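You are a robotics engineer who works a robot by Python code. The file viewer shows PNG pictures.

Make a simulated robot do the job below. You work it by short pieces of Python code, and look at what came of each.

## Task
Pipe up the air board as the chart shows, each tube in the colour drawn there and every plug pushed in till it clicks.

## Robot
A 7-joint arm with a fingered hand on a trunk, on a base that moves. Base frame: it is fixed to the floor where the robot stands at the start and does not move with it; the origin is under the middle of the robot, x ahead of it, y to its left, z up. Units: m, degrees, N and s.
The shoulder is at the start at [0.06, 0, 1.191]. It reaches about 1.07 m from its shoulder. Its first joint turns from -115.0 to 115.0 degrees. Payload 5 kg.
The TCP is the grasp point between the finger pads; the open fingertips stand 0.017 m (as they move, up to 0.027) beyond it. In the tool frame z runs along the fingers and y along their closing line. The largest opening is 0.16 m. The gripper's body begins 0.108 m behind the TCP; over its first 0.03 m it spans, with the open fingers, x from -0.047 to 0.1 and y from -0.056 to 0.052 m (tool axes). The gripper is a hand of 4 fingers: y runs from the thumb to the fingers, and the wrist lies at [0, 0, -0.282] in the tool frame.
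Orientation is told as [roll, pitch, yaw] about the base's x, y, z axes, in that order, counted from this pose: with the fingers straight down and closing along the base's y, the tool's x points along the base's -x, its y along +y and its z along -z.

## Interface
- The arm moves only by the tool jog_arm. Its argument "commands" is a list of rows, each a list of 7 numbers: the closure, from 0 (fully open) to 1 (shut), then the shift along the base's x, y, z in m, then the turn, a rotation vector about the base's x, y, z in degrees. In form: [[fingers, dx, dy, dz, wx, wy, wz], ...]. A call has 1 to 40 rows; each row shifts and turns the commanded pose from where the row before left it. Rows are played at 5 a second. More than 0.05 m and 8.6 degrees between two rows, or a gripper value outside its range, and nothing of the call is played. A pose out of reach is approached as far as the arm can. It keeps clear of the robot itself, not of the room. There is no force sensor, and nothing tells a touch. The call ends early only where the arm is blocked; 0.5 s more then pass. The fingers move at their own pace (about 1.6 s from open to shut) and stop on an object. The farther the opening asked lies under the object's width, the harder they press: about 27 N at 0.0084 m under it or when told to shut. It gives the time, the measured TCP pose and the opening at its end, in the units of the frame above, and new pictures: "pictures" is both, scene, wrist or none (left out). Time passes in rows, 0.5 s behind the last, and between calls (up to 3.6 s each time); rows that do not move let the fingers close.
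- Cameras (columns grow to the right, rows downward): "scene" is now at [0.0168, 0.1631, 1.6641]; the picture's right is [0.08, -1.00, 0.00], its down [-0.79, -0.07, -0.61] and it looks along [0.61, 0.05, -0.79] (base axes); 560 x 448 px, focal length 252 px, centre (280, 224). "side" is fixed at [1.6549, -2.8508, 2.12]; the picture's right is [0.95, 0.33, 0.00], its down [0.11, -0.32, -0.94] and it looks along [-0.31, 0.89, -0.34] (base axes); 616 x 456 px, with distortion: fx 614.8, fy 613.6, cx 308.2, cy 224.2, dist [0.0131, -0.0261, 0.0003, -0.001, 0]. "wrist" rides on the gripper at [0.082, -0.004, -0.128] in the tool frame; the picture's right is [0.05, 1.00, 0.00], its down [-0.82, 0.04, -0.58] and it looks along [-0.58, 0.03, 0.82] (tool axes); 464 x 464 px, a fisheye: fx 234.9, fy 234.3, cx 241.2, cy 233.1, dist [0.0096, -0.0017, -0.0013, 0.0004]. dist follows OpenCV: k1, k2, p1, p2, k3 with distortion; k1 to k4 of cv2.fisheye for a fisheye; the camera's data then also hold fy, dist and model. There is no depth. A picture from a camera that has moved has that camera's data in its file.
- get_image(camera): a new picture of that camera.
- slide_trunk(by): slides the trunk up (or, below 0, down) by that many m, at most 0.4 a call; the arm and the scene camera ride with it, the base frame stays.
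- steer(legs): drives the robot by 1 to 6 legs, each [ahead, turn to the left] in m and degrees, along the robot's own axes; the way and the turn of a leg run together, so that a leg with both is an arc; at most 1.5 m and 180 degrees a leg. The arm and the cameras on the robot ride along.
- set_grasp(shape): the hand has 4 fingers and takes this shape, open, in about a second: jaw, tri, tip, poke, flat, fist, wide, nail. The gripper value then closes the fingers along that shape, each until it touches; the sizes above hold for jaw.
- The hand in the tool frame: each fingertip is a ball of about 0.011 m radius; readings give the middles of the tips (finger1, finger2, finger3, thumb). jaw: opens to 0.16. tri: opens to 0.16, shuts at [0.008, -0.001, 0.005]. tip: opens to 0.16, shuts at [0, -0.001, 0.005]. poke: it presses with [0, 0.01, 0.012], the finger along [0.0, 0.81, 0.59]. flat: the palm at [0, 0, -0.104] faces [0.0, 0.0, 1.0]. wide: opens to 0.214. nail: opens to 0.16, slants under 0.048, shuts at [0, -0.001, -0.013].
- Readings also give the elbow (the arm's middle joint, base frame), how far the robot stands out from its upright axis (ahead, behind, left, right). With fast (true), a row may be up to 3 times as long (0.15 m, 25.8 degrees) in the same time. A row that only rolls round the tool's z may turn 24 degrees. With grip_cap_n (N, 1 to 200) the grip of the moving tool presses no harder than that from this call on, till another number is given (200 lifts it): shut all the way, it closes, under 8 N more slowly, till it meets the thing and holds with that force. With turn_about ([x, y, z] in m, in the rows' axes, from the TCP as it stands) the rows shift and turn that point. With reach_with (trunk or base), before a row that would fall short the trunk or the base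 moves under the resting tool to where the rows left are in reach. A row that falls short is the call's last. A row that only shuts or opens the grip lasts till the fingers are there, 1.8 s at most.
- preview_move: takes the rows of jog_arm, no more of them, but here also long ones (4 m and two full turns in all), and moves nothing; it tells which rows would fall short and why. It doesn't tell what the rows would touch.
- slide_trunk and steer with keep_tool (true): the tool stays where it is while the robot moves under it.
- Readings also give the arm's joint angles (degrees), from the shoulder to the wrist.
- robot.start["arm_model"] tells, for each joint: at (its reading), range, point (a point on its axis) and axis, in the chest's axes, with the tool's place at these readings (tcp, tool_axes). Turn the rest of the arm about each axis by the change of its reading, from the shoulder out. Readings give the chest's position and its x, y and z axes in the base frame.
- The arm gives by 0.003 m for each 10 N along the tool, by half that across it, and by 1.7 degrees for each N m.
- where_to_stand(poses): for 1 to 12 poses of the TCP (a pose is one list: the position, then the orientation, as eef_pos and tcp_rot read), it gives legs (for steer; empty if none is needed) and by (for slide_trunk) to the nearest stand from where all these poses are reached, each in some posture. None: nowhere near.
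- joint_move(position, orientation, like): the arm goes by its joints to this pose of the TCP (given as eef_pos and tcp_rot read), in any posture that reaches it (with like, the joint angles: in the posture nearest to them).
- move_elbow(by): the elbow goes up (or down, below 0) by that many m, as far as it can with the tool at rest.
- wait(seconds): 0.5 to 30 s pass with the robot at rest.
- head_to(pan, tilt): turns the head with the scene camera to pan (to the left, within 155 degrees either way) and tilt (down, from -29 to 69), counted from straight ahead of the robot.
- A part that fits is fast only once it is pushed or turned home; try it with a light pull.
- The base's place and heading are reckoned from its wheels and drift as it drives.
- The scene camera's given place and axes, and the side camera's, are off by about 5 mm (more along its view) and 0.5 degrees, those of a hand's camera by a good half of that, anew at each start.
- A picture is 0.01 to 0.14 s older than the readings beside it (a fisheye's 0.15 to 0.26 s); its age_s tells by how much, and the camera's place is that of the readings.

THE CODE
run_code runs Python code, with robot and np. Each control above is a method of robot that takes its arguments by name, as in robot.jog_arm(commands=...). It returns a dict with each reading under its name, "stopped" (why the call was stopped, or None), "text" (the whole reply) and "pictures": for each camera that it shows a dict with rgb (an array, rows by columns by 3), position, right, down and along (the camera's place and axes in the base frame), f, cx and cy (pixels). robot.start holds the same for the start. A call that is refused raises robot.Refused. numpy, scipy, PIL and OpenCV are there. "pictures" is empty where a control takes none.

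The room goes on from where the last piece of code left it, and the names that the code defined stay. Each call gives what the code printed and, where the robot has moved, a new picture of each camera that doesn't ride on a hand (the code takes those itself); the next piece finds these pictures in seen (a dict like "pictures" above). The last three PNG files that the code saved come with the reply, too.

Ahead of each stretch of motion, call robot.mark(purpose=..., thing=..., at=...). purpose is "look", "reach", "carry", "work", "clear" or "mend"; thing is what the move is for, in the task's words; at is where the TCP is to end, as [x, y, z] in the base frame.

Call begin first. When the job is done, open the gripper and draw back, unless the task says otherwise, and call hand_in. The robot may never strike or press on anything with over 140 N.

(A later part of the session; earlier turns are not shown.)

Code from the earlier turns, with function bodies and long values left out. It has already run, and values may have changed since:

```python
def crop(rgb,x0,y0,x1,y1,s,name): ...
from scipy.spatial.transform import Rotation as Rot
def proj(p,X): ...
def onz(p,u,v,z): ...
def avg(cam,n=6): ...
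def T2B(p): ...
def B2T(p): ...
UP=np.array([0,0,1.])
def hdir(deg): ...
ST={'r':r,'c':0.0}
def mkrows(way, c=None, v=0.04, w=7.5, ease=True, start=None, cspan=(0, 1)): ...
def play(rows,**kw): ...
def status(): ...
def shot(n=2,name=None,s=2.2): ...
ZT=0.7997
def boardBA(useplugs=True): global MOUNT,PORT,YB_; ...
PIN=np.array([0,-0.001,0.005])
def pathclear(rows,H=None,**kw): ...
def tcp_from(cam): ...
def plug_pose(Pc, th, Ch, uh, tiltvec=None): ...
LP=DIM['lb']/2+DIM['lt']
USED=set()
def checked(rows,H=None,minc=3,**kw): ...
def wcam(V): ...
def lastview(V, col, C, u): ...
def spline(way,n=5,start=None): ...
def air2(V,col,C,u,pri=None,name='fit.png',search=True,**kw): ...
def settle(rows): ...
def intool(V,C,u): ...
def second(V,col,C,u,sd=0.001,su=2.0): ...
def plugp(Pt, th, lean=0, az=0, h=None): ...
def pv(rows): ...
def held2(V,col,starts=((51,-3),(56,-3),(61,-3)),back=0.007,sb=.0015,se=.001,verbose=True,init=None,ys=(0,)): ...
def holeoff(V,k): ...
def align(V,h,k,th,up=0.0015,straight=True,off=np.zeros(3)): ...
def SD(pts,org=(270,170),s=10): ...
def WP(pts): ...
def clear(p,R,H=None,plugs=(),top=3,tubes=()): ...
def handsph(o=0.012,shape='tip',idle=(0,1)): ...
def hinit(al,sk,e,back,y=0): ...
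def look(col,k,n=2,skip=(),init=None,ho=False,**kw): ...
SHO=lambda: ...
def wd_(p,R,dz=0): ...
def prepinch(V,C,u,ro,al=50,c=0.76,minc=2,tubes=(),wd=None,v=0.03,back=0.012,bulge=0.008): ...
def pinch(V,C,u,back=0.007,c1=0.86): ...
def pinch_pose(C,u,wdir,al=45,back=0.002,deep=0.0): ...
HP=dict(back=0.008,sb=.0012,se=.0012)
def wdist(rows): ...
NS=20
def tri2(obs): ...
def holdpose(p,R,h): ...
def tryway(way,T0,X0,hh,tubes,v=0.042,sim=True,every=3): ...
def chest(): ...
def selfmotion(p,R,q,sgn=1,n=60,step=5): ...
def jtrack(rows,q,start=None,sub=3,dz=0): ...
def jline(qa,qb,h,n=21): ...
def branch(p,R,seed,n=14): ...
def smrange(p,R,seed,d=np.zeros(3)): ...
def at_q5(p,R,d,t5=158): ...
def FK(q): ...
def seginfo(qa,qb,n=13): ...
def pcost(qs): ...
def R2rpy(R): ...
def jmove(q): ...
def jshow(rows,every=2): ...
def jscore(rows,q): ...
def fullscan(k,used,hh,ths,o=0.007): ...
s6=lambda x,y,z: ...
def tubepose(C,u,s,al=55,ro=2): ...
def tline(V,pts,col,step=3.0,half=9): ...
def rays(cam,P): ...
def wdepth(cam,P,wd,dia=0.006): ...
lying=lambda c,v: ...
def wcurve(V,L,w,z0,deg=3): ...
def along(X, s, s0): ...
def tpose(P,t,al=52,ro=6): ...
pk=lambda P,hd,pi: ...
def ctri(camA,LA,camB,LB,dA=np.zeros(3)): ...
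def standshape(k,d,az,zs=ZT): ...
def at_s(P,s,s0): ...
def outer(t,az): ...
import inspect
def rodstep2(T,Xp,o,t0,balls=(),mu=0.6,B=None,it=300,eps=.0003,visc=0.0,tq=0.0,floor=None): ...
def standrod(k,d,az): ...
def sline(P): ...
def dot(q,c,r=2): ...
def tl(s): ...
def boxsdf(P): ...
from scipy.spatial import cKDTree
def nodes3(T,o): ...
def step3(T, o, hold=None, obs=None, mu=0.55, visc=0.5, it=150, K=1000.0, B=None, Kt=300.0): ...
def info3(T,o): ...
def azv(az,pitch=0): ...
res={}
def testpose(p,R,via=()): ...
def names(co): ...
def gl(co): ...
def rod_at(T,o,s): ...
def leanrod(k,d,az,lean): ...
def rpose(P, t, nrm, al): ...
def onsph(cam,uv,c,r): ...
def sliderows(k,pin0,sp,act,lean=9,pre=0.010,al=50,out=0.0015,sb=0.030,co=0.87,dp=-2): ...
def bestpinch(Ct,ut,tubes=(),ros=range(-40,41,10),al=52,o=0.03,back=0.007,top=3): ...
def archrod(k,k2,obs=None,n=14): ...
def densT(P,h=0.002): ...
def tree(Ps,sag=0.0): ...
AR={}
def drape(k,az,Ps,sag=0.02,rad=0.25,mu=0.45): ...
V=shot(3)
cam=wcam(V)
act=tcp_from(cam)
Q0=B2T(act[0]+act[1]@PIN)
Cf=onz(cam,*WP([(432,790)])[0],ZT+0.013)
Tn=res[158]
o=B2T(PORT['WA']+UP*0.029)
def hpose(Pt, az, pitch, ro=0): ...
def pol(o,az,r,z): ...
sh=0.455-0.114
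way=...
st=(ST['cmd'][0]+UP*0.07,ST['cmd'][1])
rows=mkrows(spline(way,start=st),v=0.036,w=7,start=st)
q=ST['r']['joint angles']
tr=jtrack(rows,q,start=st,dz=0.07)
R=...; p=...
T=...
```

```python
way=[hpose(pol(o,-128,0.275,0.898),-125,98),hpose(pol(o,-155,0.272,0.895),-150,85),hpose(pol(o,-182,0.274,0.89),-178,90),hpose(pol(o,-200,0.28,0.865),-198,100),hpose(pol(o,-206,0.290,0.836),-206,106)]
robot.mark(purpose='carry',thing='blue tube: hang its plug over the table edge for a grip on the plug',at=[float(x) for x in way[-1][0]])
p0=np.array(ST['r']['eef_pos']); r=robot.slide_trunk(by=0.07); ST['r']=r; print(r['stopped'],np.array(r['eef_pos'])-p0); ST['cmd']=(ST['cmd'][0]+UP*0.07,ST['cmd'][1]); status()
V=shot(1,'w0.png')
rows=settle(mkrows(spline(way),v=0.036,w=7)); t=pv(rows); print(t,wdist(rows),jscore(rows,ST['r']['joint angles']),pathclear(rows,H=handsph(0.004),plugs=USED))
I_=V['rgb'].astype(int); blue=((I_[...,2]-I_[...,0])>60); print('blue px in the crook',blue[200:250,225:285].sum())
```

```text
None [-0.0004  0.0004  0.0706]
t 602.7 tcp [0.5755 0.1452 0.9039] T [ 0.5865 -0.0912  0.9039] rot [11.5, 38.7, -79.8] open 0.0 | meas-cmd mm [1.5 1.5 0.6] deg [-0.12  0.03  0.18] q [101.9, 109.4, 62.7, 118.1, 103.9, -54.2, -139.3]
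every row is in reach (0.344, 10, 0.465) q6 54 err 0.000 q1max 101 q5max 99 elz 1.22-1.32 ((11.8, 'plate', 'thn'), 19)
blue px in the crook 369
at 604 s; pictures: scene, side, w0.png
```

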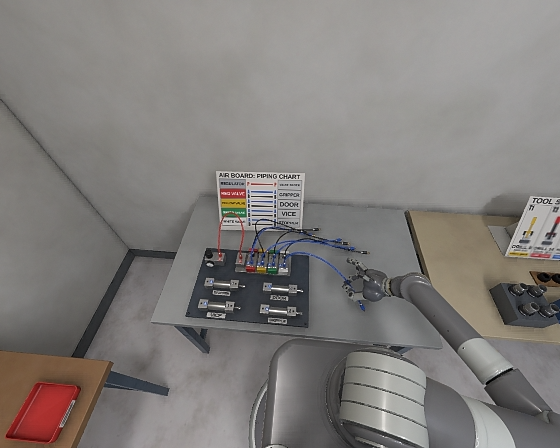

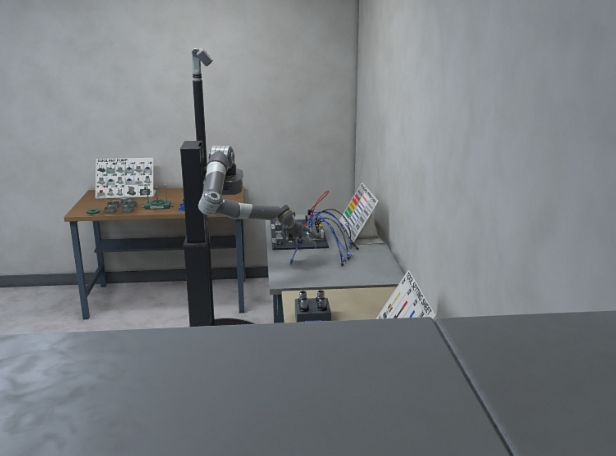

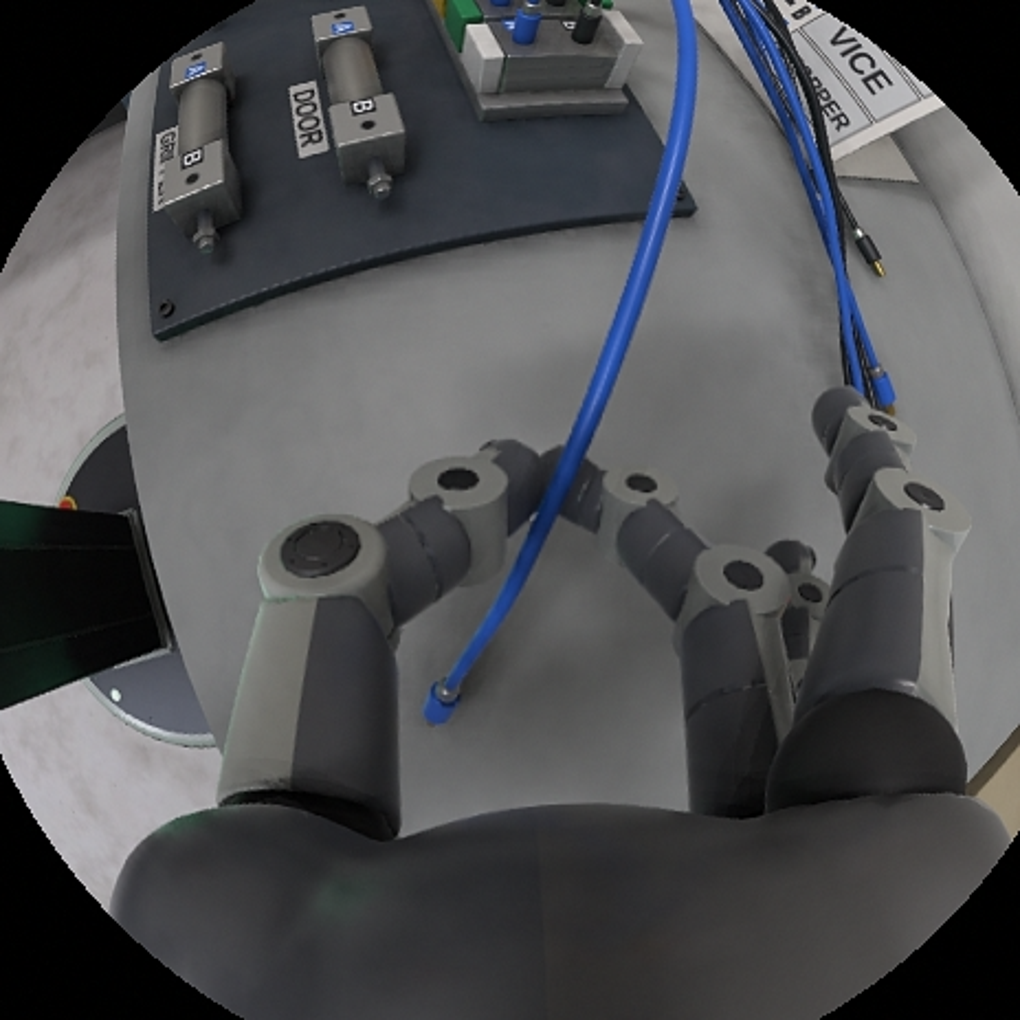

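```python
play(rows); status(); V=shot(3,'w.png'); sd=avg('side',3); sc=avg('scene',3); crop(sc['rgb'],190,200,390,360,5,'sc.png'); crop(sd['rgb'],230,170,380,300,7,'sd.png')
```

```text
t 610.5 tcp [0.2617 0.4343 0.8405] T [0.4106 0.2975 0.8405] rot [0.1, 16.1, 176.7] open 0.0 | meas-cmd mm [ 0.5  1.1 -0.3] deg [-0.1  -0.09 -0.33] q [1.4, 108.2, 60.6, 118.9, 86.6, -108.8, 98.5]
at 614 s; pictures: scene, side, w.png, sc.png, sd.png
```

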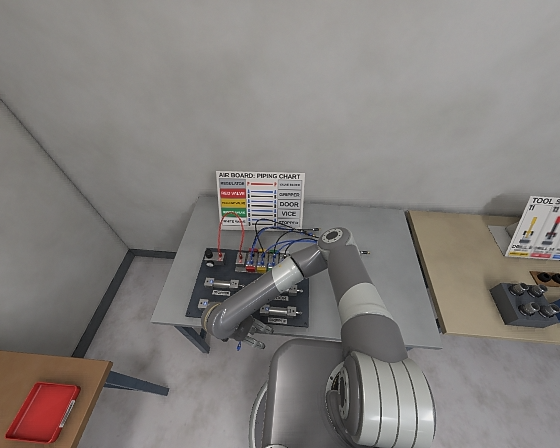

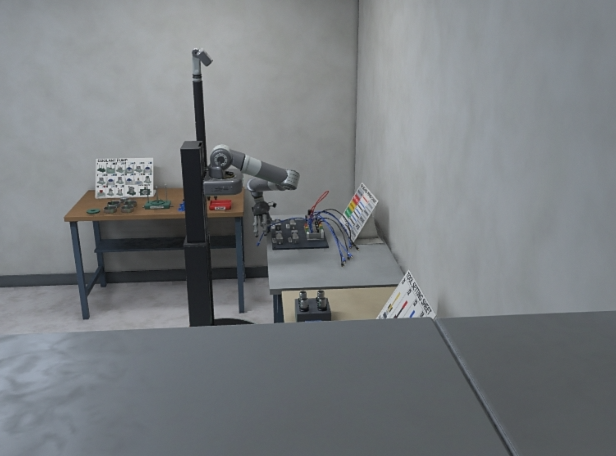

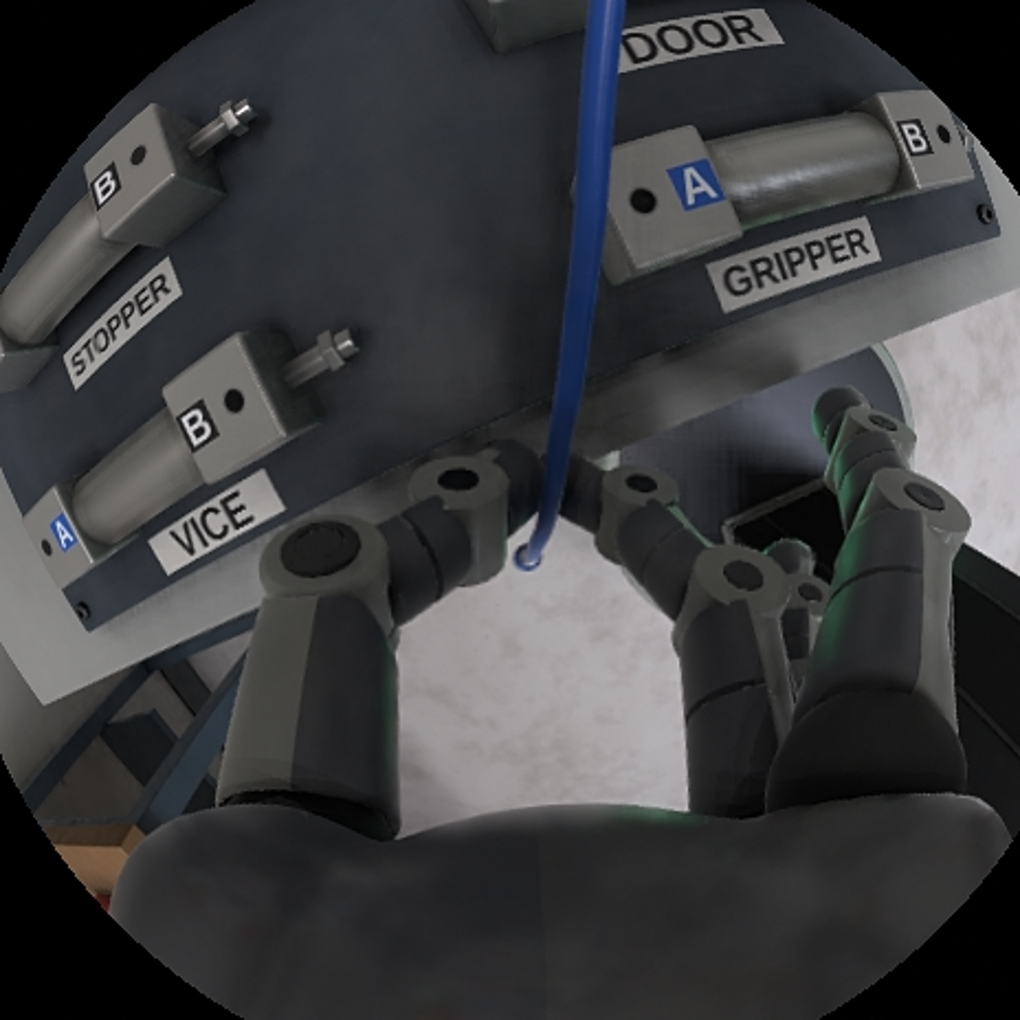

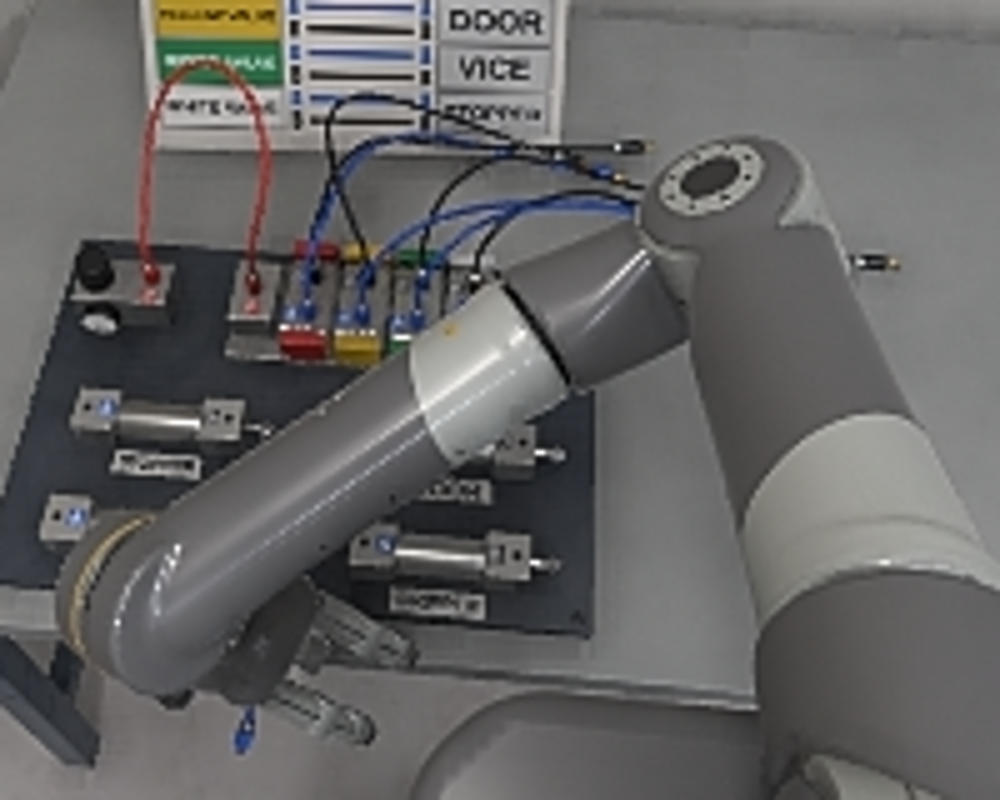

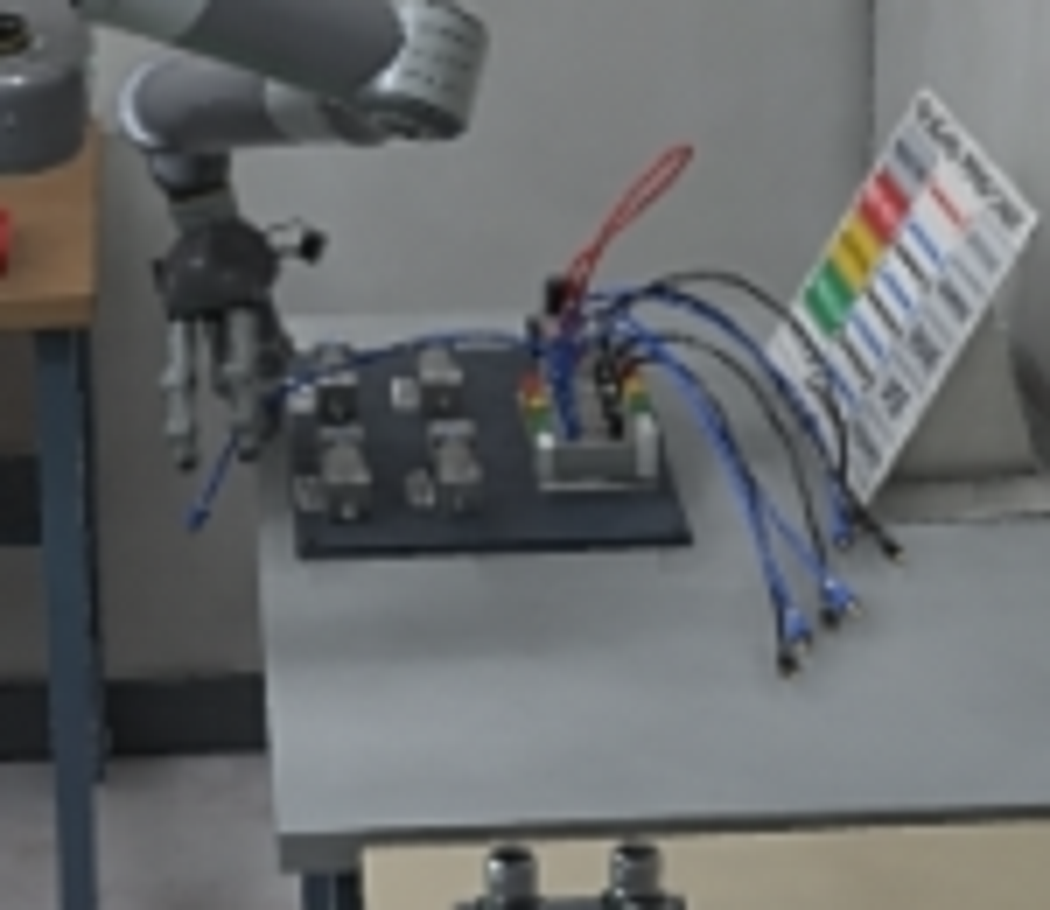

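```python
def lookpose(Ct,ut,ro=-8,al=52,off=0.035):
    C_,u_=T2B(np.array(Ct,float)),T2B(ut); p,R=pinch_pose(C_,u_,Rot.from_rotvec(u_*np.radians(ro)).apply(UP),al,0.007); return p-R[:,2]*off,R
Ce=np.array([0.357,0.312,0.715]); ue=azv(155,63); p,R=lookpose(Ce,ue,-6,52,0.032); p0,Ra=ST['cmd']
pm=p0+T2B(azv(165))*0.035-UP*0.012
rows=[[0.88]+list(map(float,T2B(azv(160))*0.003))+[0,0,0]]; st=(p0+rows[0][1:4],Ra); ST['c']=0.88
rows+=settle(mkrows(spline([(pm,Ra),(p,R)],start=st),c=0.78,v=0.025,w=6,start=st,cspan=(0,.4))); ST['c']=1
if checked(rows,plugs=USED):
    robot.mark(purpose='reach',thing='blue tube plug (WHITE VALVE A to STOPPER A)',at=[float(x) for x in p+R[:,2]*0.032]); play(rows); status(); V=shot(1); V=shot(3,'w.png'); sd=avg('side',3); crop(sd['rgb'],230,170,380,300,7,'sd.png')
```

```text
rows 8 clear ((11.2, 'table', 'thn'), 2) every row is in reach
t 617.8 tcp [0.1945 0.4236 0.7536] T [0.3446 0.3139 0.7536] rot [-2.8, 25.2, -177.9] open 0.0357 | meas-cmd mm [ 0.1  0.5 -1.1] deg [-0.18 -0.11 -0.06] q [-19.9, 110.8, 48.8, 109.8, 77.7, -105.2, 112.7]
at 618 s; pictures: scene, side, w.png, sd.png
```

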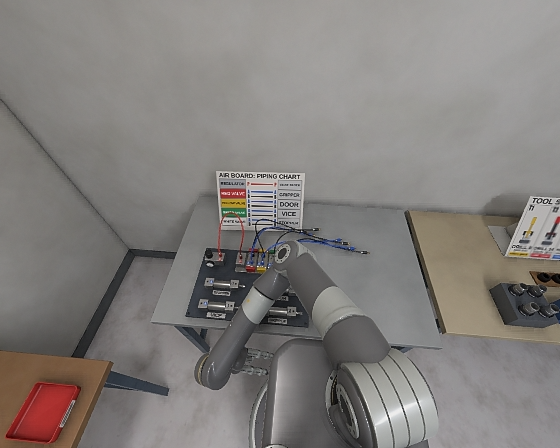

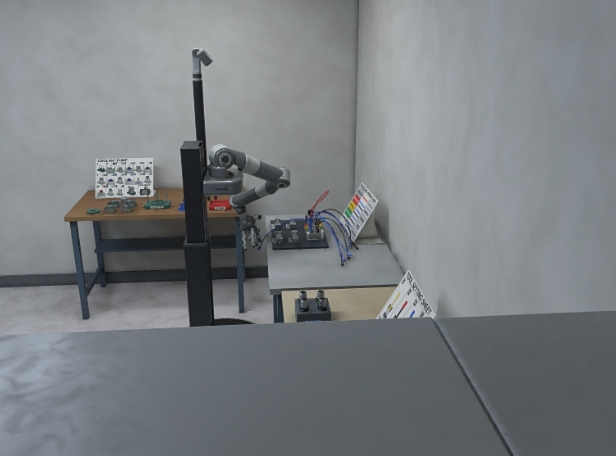

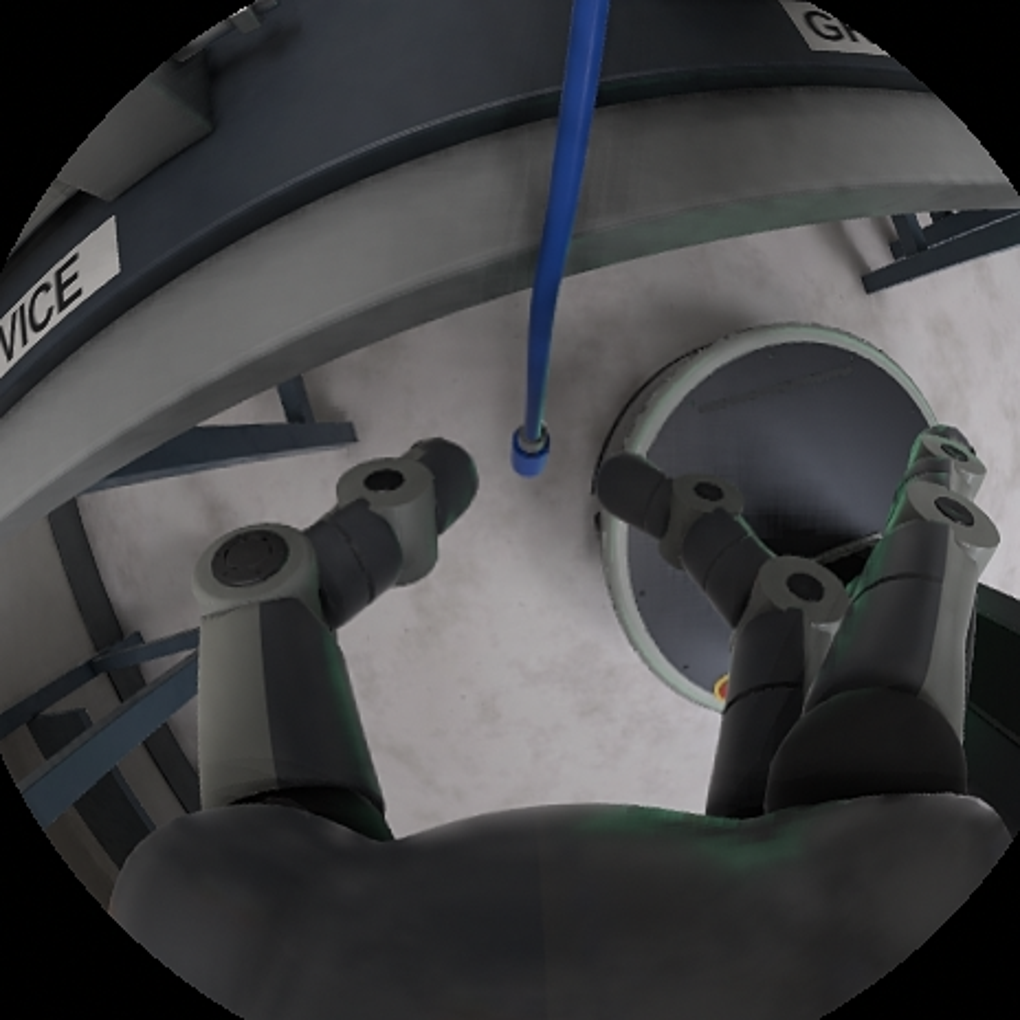

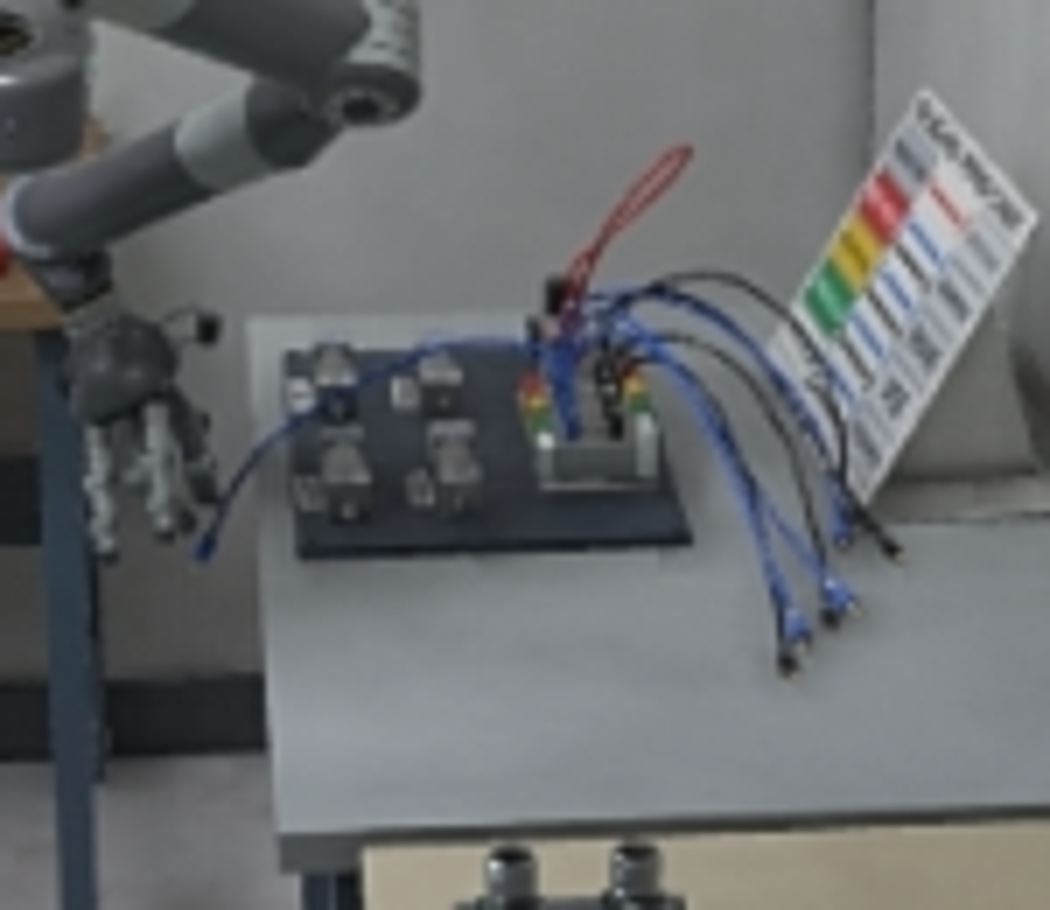

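```python
cam=wcam(V); SD2=lambda pts:SD(pts,(230,170),7)
X_,e=tri2([(cam,WP([(531,453)])[0]),(sd,SD2([(205,548)])[0])]); print(B2T(X_),e)
C,u=air2(V,'b',X_,T2B(azv(155,63)))
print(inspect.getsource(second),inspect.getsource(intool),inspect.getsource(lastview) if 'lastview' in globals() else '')
```

```text
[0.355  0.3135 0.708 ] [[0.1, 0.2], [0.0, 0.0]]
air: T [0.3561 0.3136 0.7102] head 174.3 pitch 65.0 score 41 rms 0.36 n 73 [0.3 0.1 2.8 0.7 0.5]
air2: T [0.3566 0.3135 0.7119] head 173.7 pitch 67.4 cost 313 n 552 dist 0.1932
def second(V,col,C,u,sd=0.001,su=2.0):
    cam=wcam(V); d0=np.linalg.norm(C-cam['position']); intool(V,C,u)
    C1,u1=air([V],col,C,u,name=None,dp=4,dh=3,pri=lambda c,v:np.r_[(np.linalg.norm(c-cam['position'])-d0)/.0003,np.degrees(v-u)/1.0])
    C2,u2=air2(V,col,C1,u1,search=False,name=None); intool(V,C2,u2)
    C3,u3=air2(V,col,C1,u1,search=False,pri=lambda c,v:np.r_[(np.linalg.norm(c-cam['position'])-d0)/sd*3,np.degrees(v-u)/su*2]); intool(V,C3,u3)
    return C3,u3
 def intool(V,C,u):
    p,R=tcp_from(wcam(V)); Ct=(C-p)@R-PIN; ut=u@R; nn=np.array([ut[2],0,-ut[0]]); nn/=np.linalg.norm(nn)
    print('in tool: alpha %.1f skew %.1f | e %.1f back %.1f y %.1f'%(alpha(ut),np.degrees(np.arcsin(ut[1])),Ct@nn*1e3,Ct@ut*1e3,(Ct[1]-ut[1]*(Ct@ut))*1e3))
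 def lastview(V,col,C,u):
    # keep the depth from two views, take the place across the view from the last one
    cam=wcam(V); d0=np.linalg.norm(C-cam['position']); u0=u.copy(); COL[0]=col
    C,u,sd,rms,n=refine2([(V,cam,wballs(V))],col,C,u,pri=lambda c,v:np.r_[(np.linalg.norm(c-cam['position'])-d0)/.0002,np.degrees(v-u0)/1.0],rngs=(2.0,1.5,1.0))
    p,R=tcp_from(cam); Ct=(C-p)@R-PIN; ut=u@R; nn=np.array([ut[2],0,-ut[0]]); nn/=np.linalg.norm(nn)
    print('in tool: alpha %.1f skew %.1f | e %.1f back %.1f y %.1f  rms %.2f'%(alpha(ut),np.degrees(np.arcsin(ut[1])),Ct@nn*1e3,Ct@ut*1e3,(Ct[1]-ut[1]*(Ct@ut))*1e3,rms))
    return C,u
at 618 s; pictures: fit.png
```

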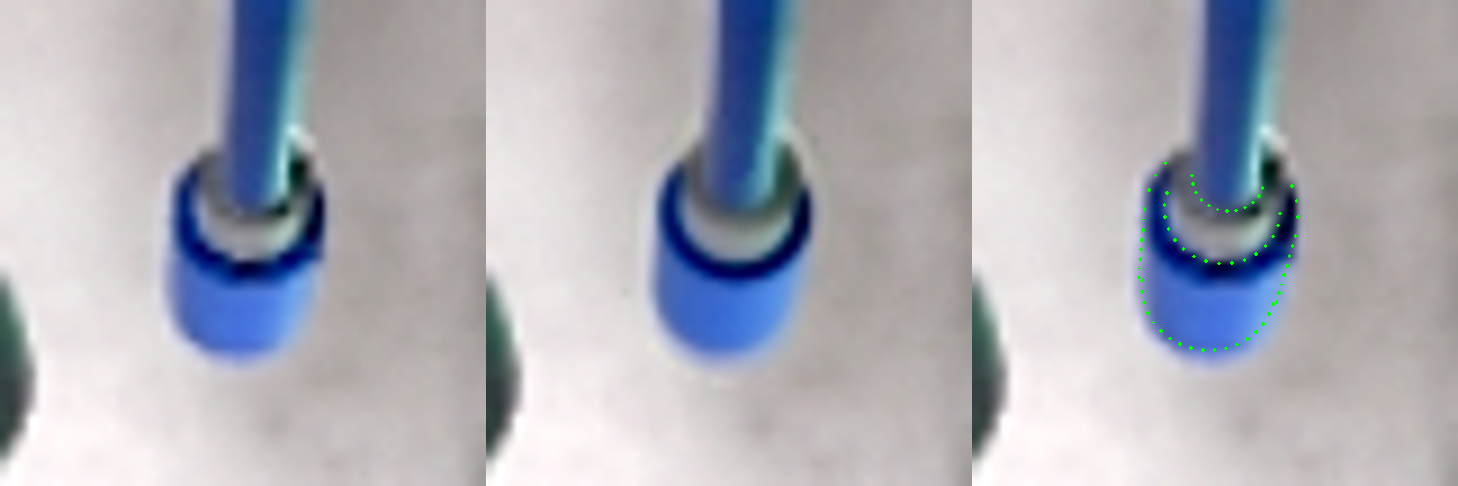

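```python
C=onz(cam,*proj(cam,C),0.7108); u=u+T2B(azv(151,65)); u/=np.linalg.norm(u)
V=prepinch(V,C,u,-5,al=52,c=0.80,bulge=0.0,v=0.02,back=0.010); C,u=second(V,'b',C,u)
```

```text
at pinch [(18.1, 'table', 'thn'), (45.1, 'plate', 'thn'), (71.3, 'viBh', 'thn')]
rows 4 clear ((21.1, 'table', 'thn'), 2) every row is in reach
t 619.1 tcp [0.206  0.4274 0.7256] T [0.3566 0.3129 0.7256] rot [-2.2, 27.9, 177.6] open 0.03 | meas-cmd mm [0.1 1.  0.5] deg [-0.19  0.14  0.08] q [-26.2, 109.7, 45.7, 102.7, 80.4, -99.8, 115.7]
in tool: alpha 51.6 skew -0.1 | e 0.1 back 9.9 y -0.6
air: T [0.3558 0.3127 0.7109] head 175.5 pitch 64.2 score 40 rms 0.47 n 77 [0.1 0.1 0.3 0.4 0.4]
air2: T [0.3563 0.3126 0.7139] head 174.9 pitch 65.6 cost 606 n 707 dist 0.1626
in tool: alpha 52.3 skew 0.3 | e -1.0 back 6.9 y 0.1
air2: T [0.3561 0.3128 0.7111] head 174.5 pitch 65.7 cost 644 n 678 dist 0.1655
in tool: alpha 52.1 skew 0.1 | e -0.0 back 9.6 y 0.2
at 619 s; pictures: scene, side, w.png, fit.png
```

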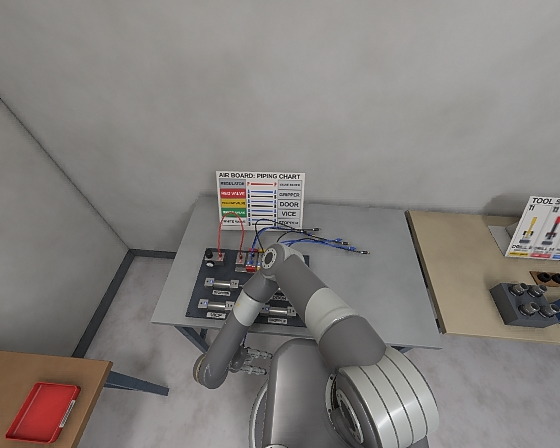

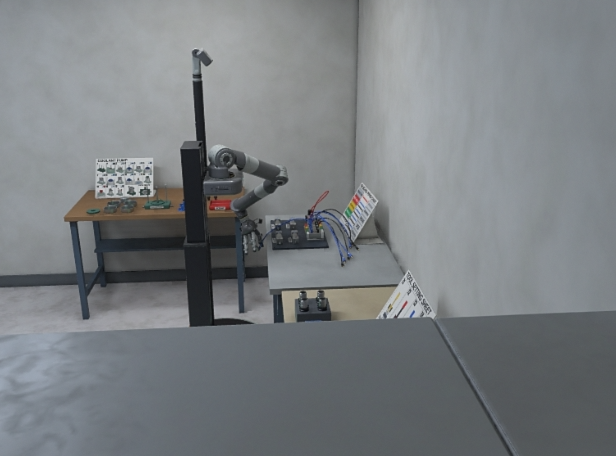

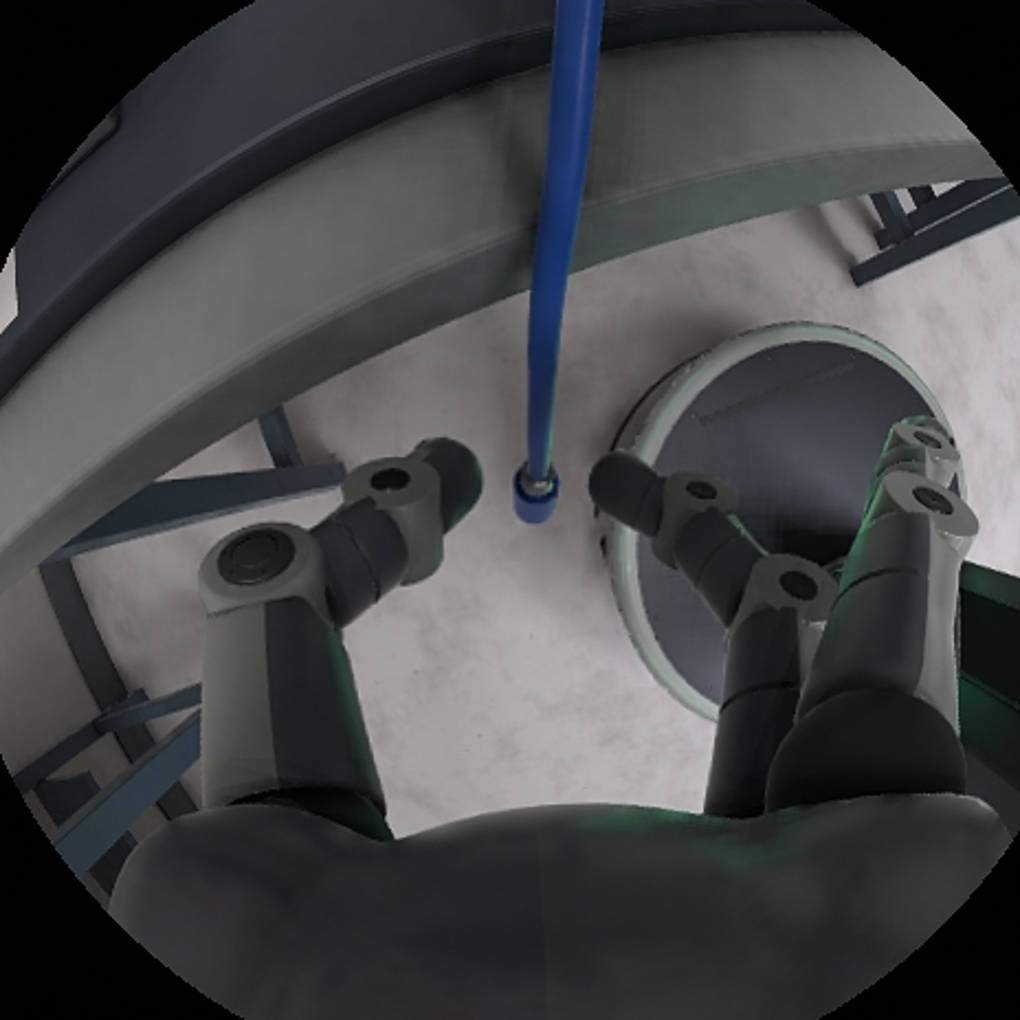

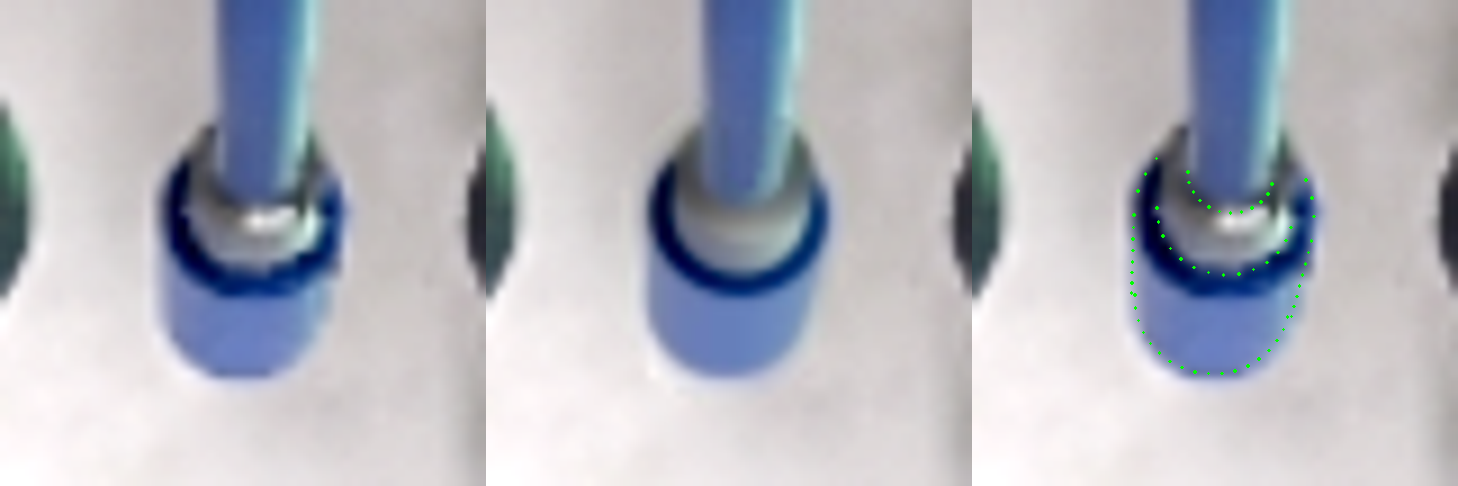

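```python
pinch(V,C,u); V=shot(3); h=held2(V,'b',init=hinit(52,-3,0,8,-2),**HP)
```

```text
t 620.9 tcp [0.2064 0.4259 0.7225] T [0.3564 0.3114 0.7225] rot [-2.3, 27.8, 177.6] open 0.015 | meas-cmd mm [ 1.6 -0.5 -0.2] deg [-0.09  0.24  0.12] q [-27.8, 108.7, 44.6, 102.2, 80.6, -97.6, 115.9]
pad distance 30.1
   alpha 55.0 skew -3.6 e -0.6 back 7.9 y -2.0 tip [-26.6  -4.5  21.9] cost 333 438
at 621 s; pictures: scene, side
```

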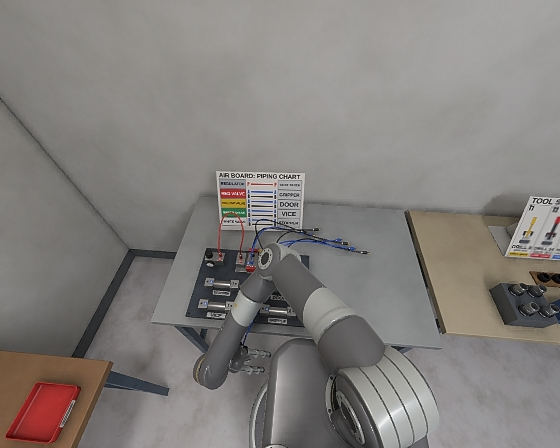

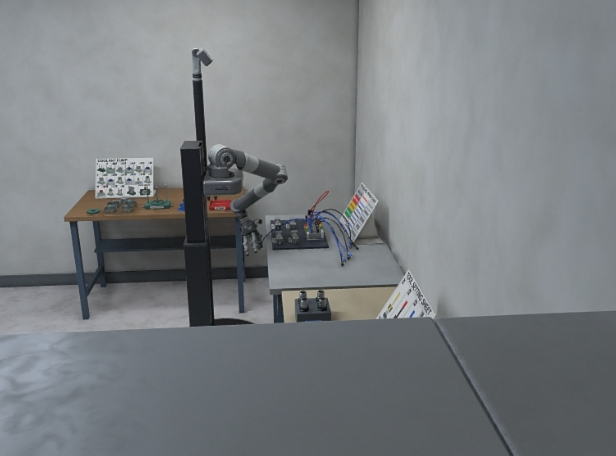

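```python
hh=hinit(55,-4,0,8,-2); fullscan('stA',USED,hh,(-45,-35,-28,-22,-16,-10,40,55))
def carryway(k,TH,vias,up=0.012):
    way=[plugp(np.array(v[:3]),v[3],v[4],v[5],h=hh) for v in vias]+[plug_pose(PORT[k]+UP*(LP+up+0.012),TH,*hh),plug_pose(PORT[k]+UP*(LP+up),TH,*hh)]
    return settle(mkrows(spline(way),v=0.034,w=6.5)),way[-1][0]
TH=-20
rows,pe=carryway('stA',TH,[(0.345,0.325,0.80,-26,26,-25),(0.375,0.37,0.89,-24,25,-30),(0.47,0.44,0.925,-22,18,-50),(0.55,0.483,0.918,-20,5,-70)])
q=ST['r']['joint angles']; print(len(rows),pv(rows),wdist(rows),jscore(rows,q),pathclear(rows,H=handsph(0.008),plugs=USED))
tr=jtrack(rows,q); print([ (np.round(t[0]).tolist(),np.round(t[2],2).tolist()) for t in tr[::4]+tr[-1:]])
```

```text
stA -45: -8 vibar/f30 w0.79 | -35: 0 vibar/f3k1 w0.75 | -28: 1 viBh/f30 w0.73 | -22: 2 viBh/f30 w0.71 | -16: 7 viBh/f3k1 w0.69 | -10: -1 stBh/f30 w0.67 | 40: 6 stBh/f3k1 w0.54 | 55: -1 Pblock/f30 w0.53
16 every row is in reach (0.492, 5, 0.688) q6 99 err 0.000 q1max -28 q5max 103 elz 1.23-1.37 ((26.3, 'stBh', 'f30'), 14)
[([-28.0, 107.0, 45.0, 104.0, 83.0, -99.0, 116.0], [0.48, 0.18, 1.23]), ([-29.0, 94.0, 54.0, 113.0, 101.0, -107.0, 114.0], [0.49, 0.2, 1.32]), ([-29.0, 87.0, 58.0, 108.0, 102.0, -110.0, 110.0], [0.5, 0.2, 1.37]), ([-38.0, 92.0, 53.0, 83.0, 100.0, -117.0, 97.0], [0.46, 0.25, 1.34]), ([-43.0, 98.0, 52.0, 69.0, 98.0, -116.0, 88.0], [0.43, 0.27, 1.3])]
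at 621 s; pictures: scene, side
```

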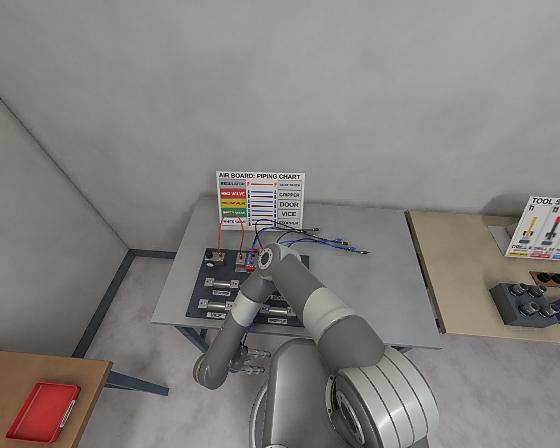

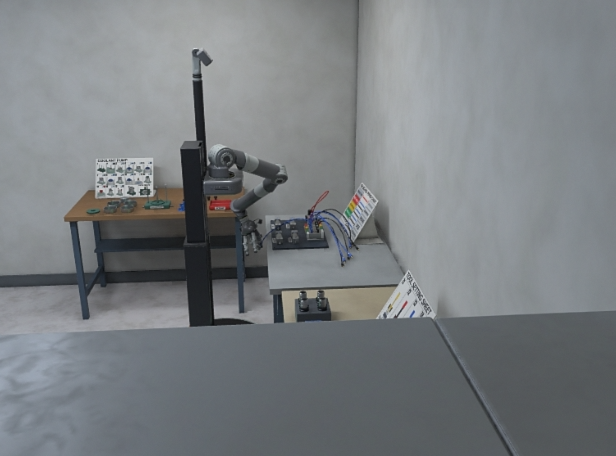

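```python
fullscan('stA',USED,hh,(-20,-18,-17,-16,-15,-14,-13))
TH=-16; TH_=TH; thing='blue tube plug into STOPPER A'
rows,pe=carryway('stA',TH,[(0.345,0.325,0.80,-25,26,-25),(0.375,0.37,0.89,-22,25,-30),(0.47,0.44,0.925,-19,18,-50),(0.55,0.483,0.918,-16,5,-70)])
if checked(rows,H=handsph(0.008),plugs=USED):
    robot.mark(purpose='carry',thing=thing,at=[float(x) for x in pe]); play(rows); status(); V,h=look('b','stA',init=hh); crop(V['rgb'],0,0,464,464,2.2,'w.png')
```

```text
stA -20: 4 viBh/f30 w0.70 | -18: 7 viBh/f30 w0.69 | -17: 7 viBh/f3k1 w0.69 | -16: 7 viBh/f3k1 w0.69 | -15: 7 viBh/f3k1 w0.68 | -14: 6 stBh/f30 w0.68 | -13: 4 stBh/f30 w0.68
rows 16 clear ((21.5, 'stBh', 'f30'), 14) every row is in reach
t 624.5 tcp [0.3314 0.6736 0.8958] T [0.5683 0.4906 0.8958] rot [6.5, 54.8, -164.9] open 0.0149 | meas-cmd mm [2.  1.3 1.6] deg [ 0.25  0.07 -0.02] q [-41.0, 97.2, 51.5, 73.3, 93.9, -114.5, 87.3]
loc {'stB': [0.0, -0.0], 'doA': [-0.1, -0.1], 'grA': [-0.0, 0.2]} dv [-0.92  0.24 -0.2   0.06  0.05 -0.15]
   alpha 58.2 skew -2.6 e -0.2 back 8.0 y -1.5 tip [-27.5  -3.5  20.8] cost 447 478
tip-hole (a,b,z) mm [ 0.  -0.4 12.1] lean (a,b) deg [-3.3 -0.1]
tcp(vis)-cmd mm [ 2.2  0.1 -0. ]
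at 625 s; pictures: scene, side, fit.png, w.png
```

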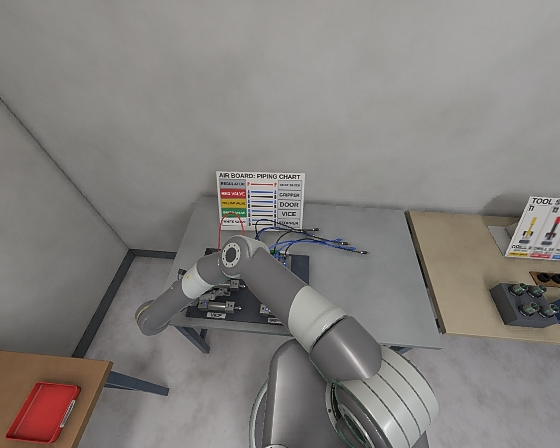

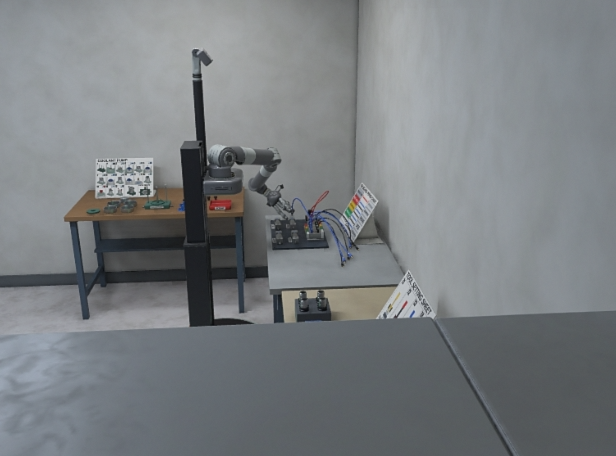

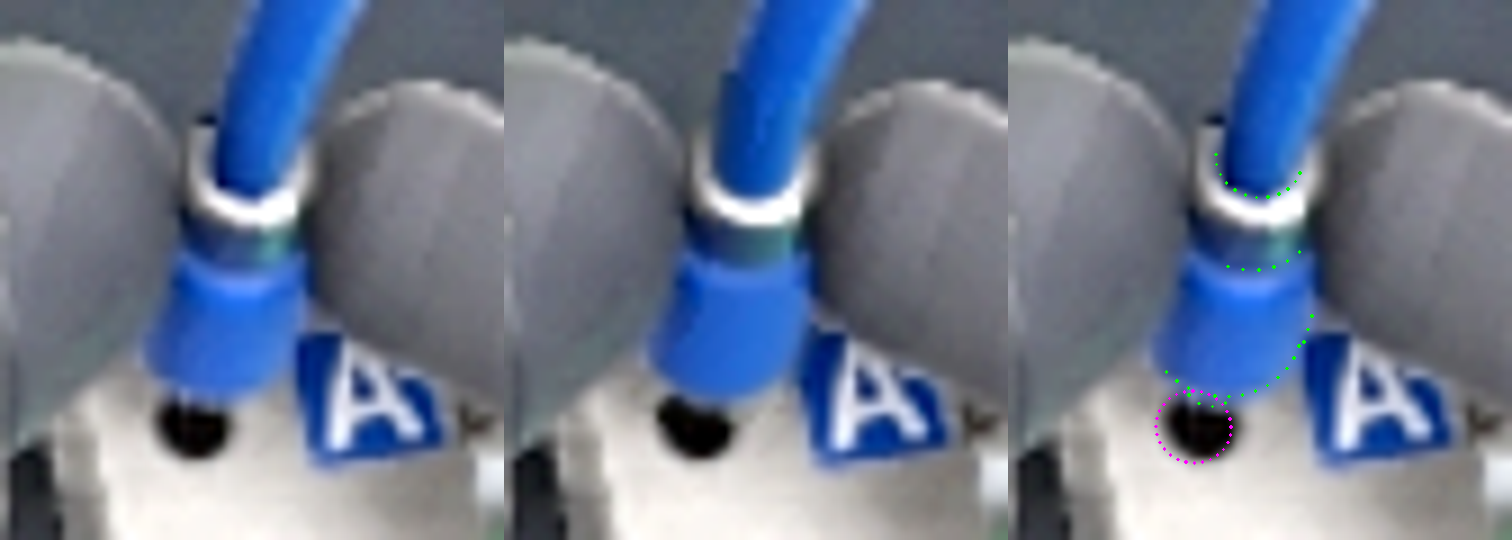

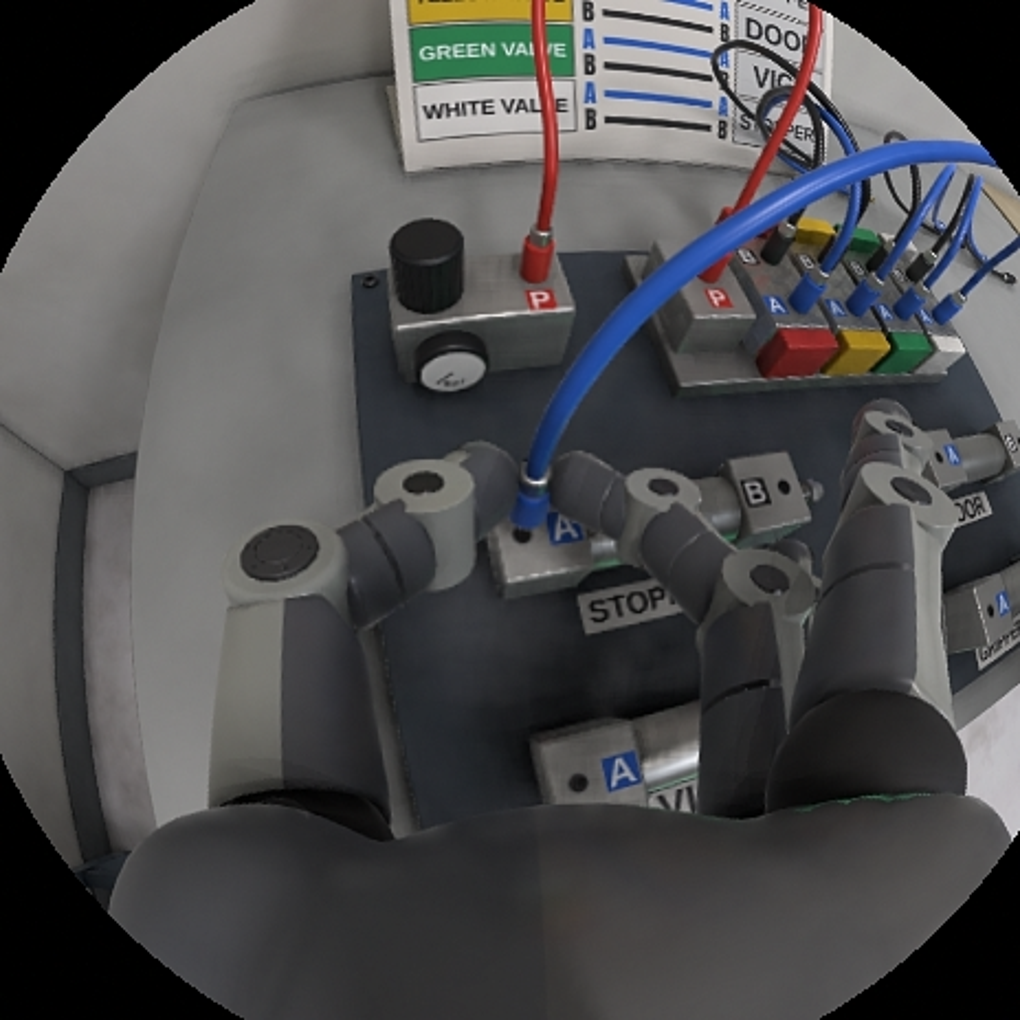

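```python
k='stA'; col='b'; fullscan(k,USED,h,(-19,-17,-16,-15)); ho=holeoff(V,k)
align(V,h,k,TH,up=0.0025,off=ho+hdir(203+TH)*0.0006); V,h=look(col,k,init=h,ho=True)
```

```text
stA -19: 1 viBh/f30 w0.70 | -17: 4 viBh/f3k1 w0.70 | -16: 3 viBh/f3k1 w0.69 | -15: 3 viBh/f3k1 w0.69
hole shift px [ 0.93 -0.3 ] mm [ 0.1 -0.8  0. ] gain 179
t 625.3 tcp [0.3292 0.6722 0.8854] T [0.5657 0.4901 0.8854] rot [5.4, 58.2, -166.6] open 0.0149 | meas-cmd mm [2.  1.1 1. ] deg [ 0.27 -0.06  0.15] q [-43.8, 99.1, 49.6, 70.0, 94.2, -116.2, 90.6]
loc {'stB': [0.0, 0.0], 'doA': [-0.1, -0.0]} dv [-0.61  0.19 -1.07  0.09  0.12 -0.03]
   alpha 58.6 skew -2.1 e -0.3 back 8.0 y -1.4 tip [-27.7  -3.1  20.6] cost 413 538
tip-hole (a,b,z) mm [-1.3 -0.1  2.5] lean (a,b) deg [-0.5 -0.6]
hole shift px [ 0.37 -0.12] mm [ 0.  -0.3  0. ] gain 4
tcp(vis)-cmd mm [ 1.7  1.  -0.1]
at 625 s; pictures: scene, side, w.png, fit.png
```

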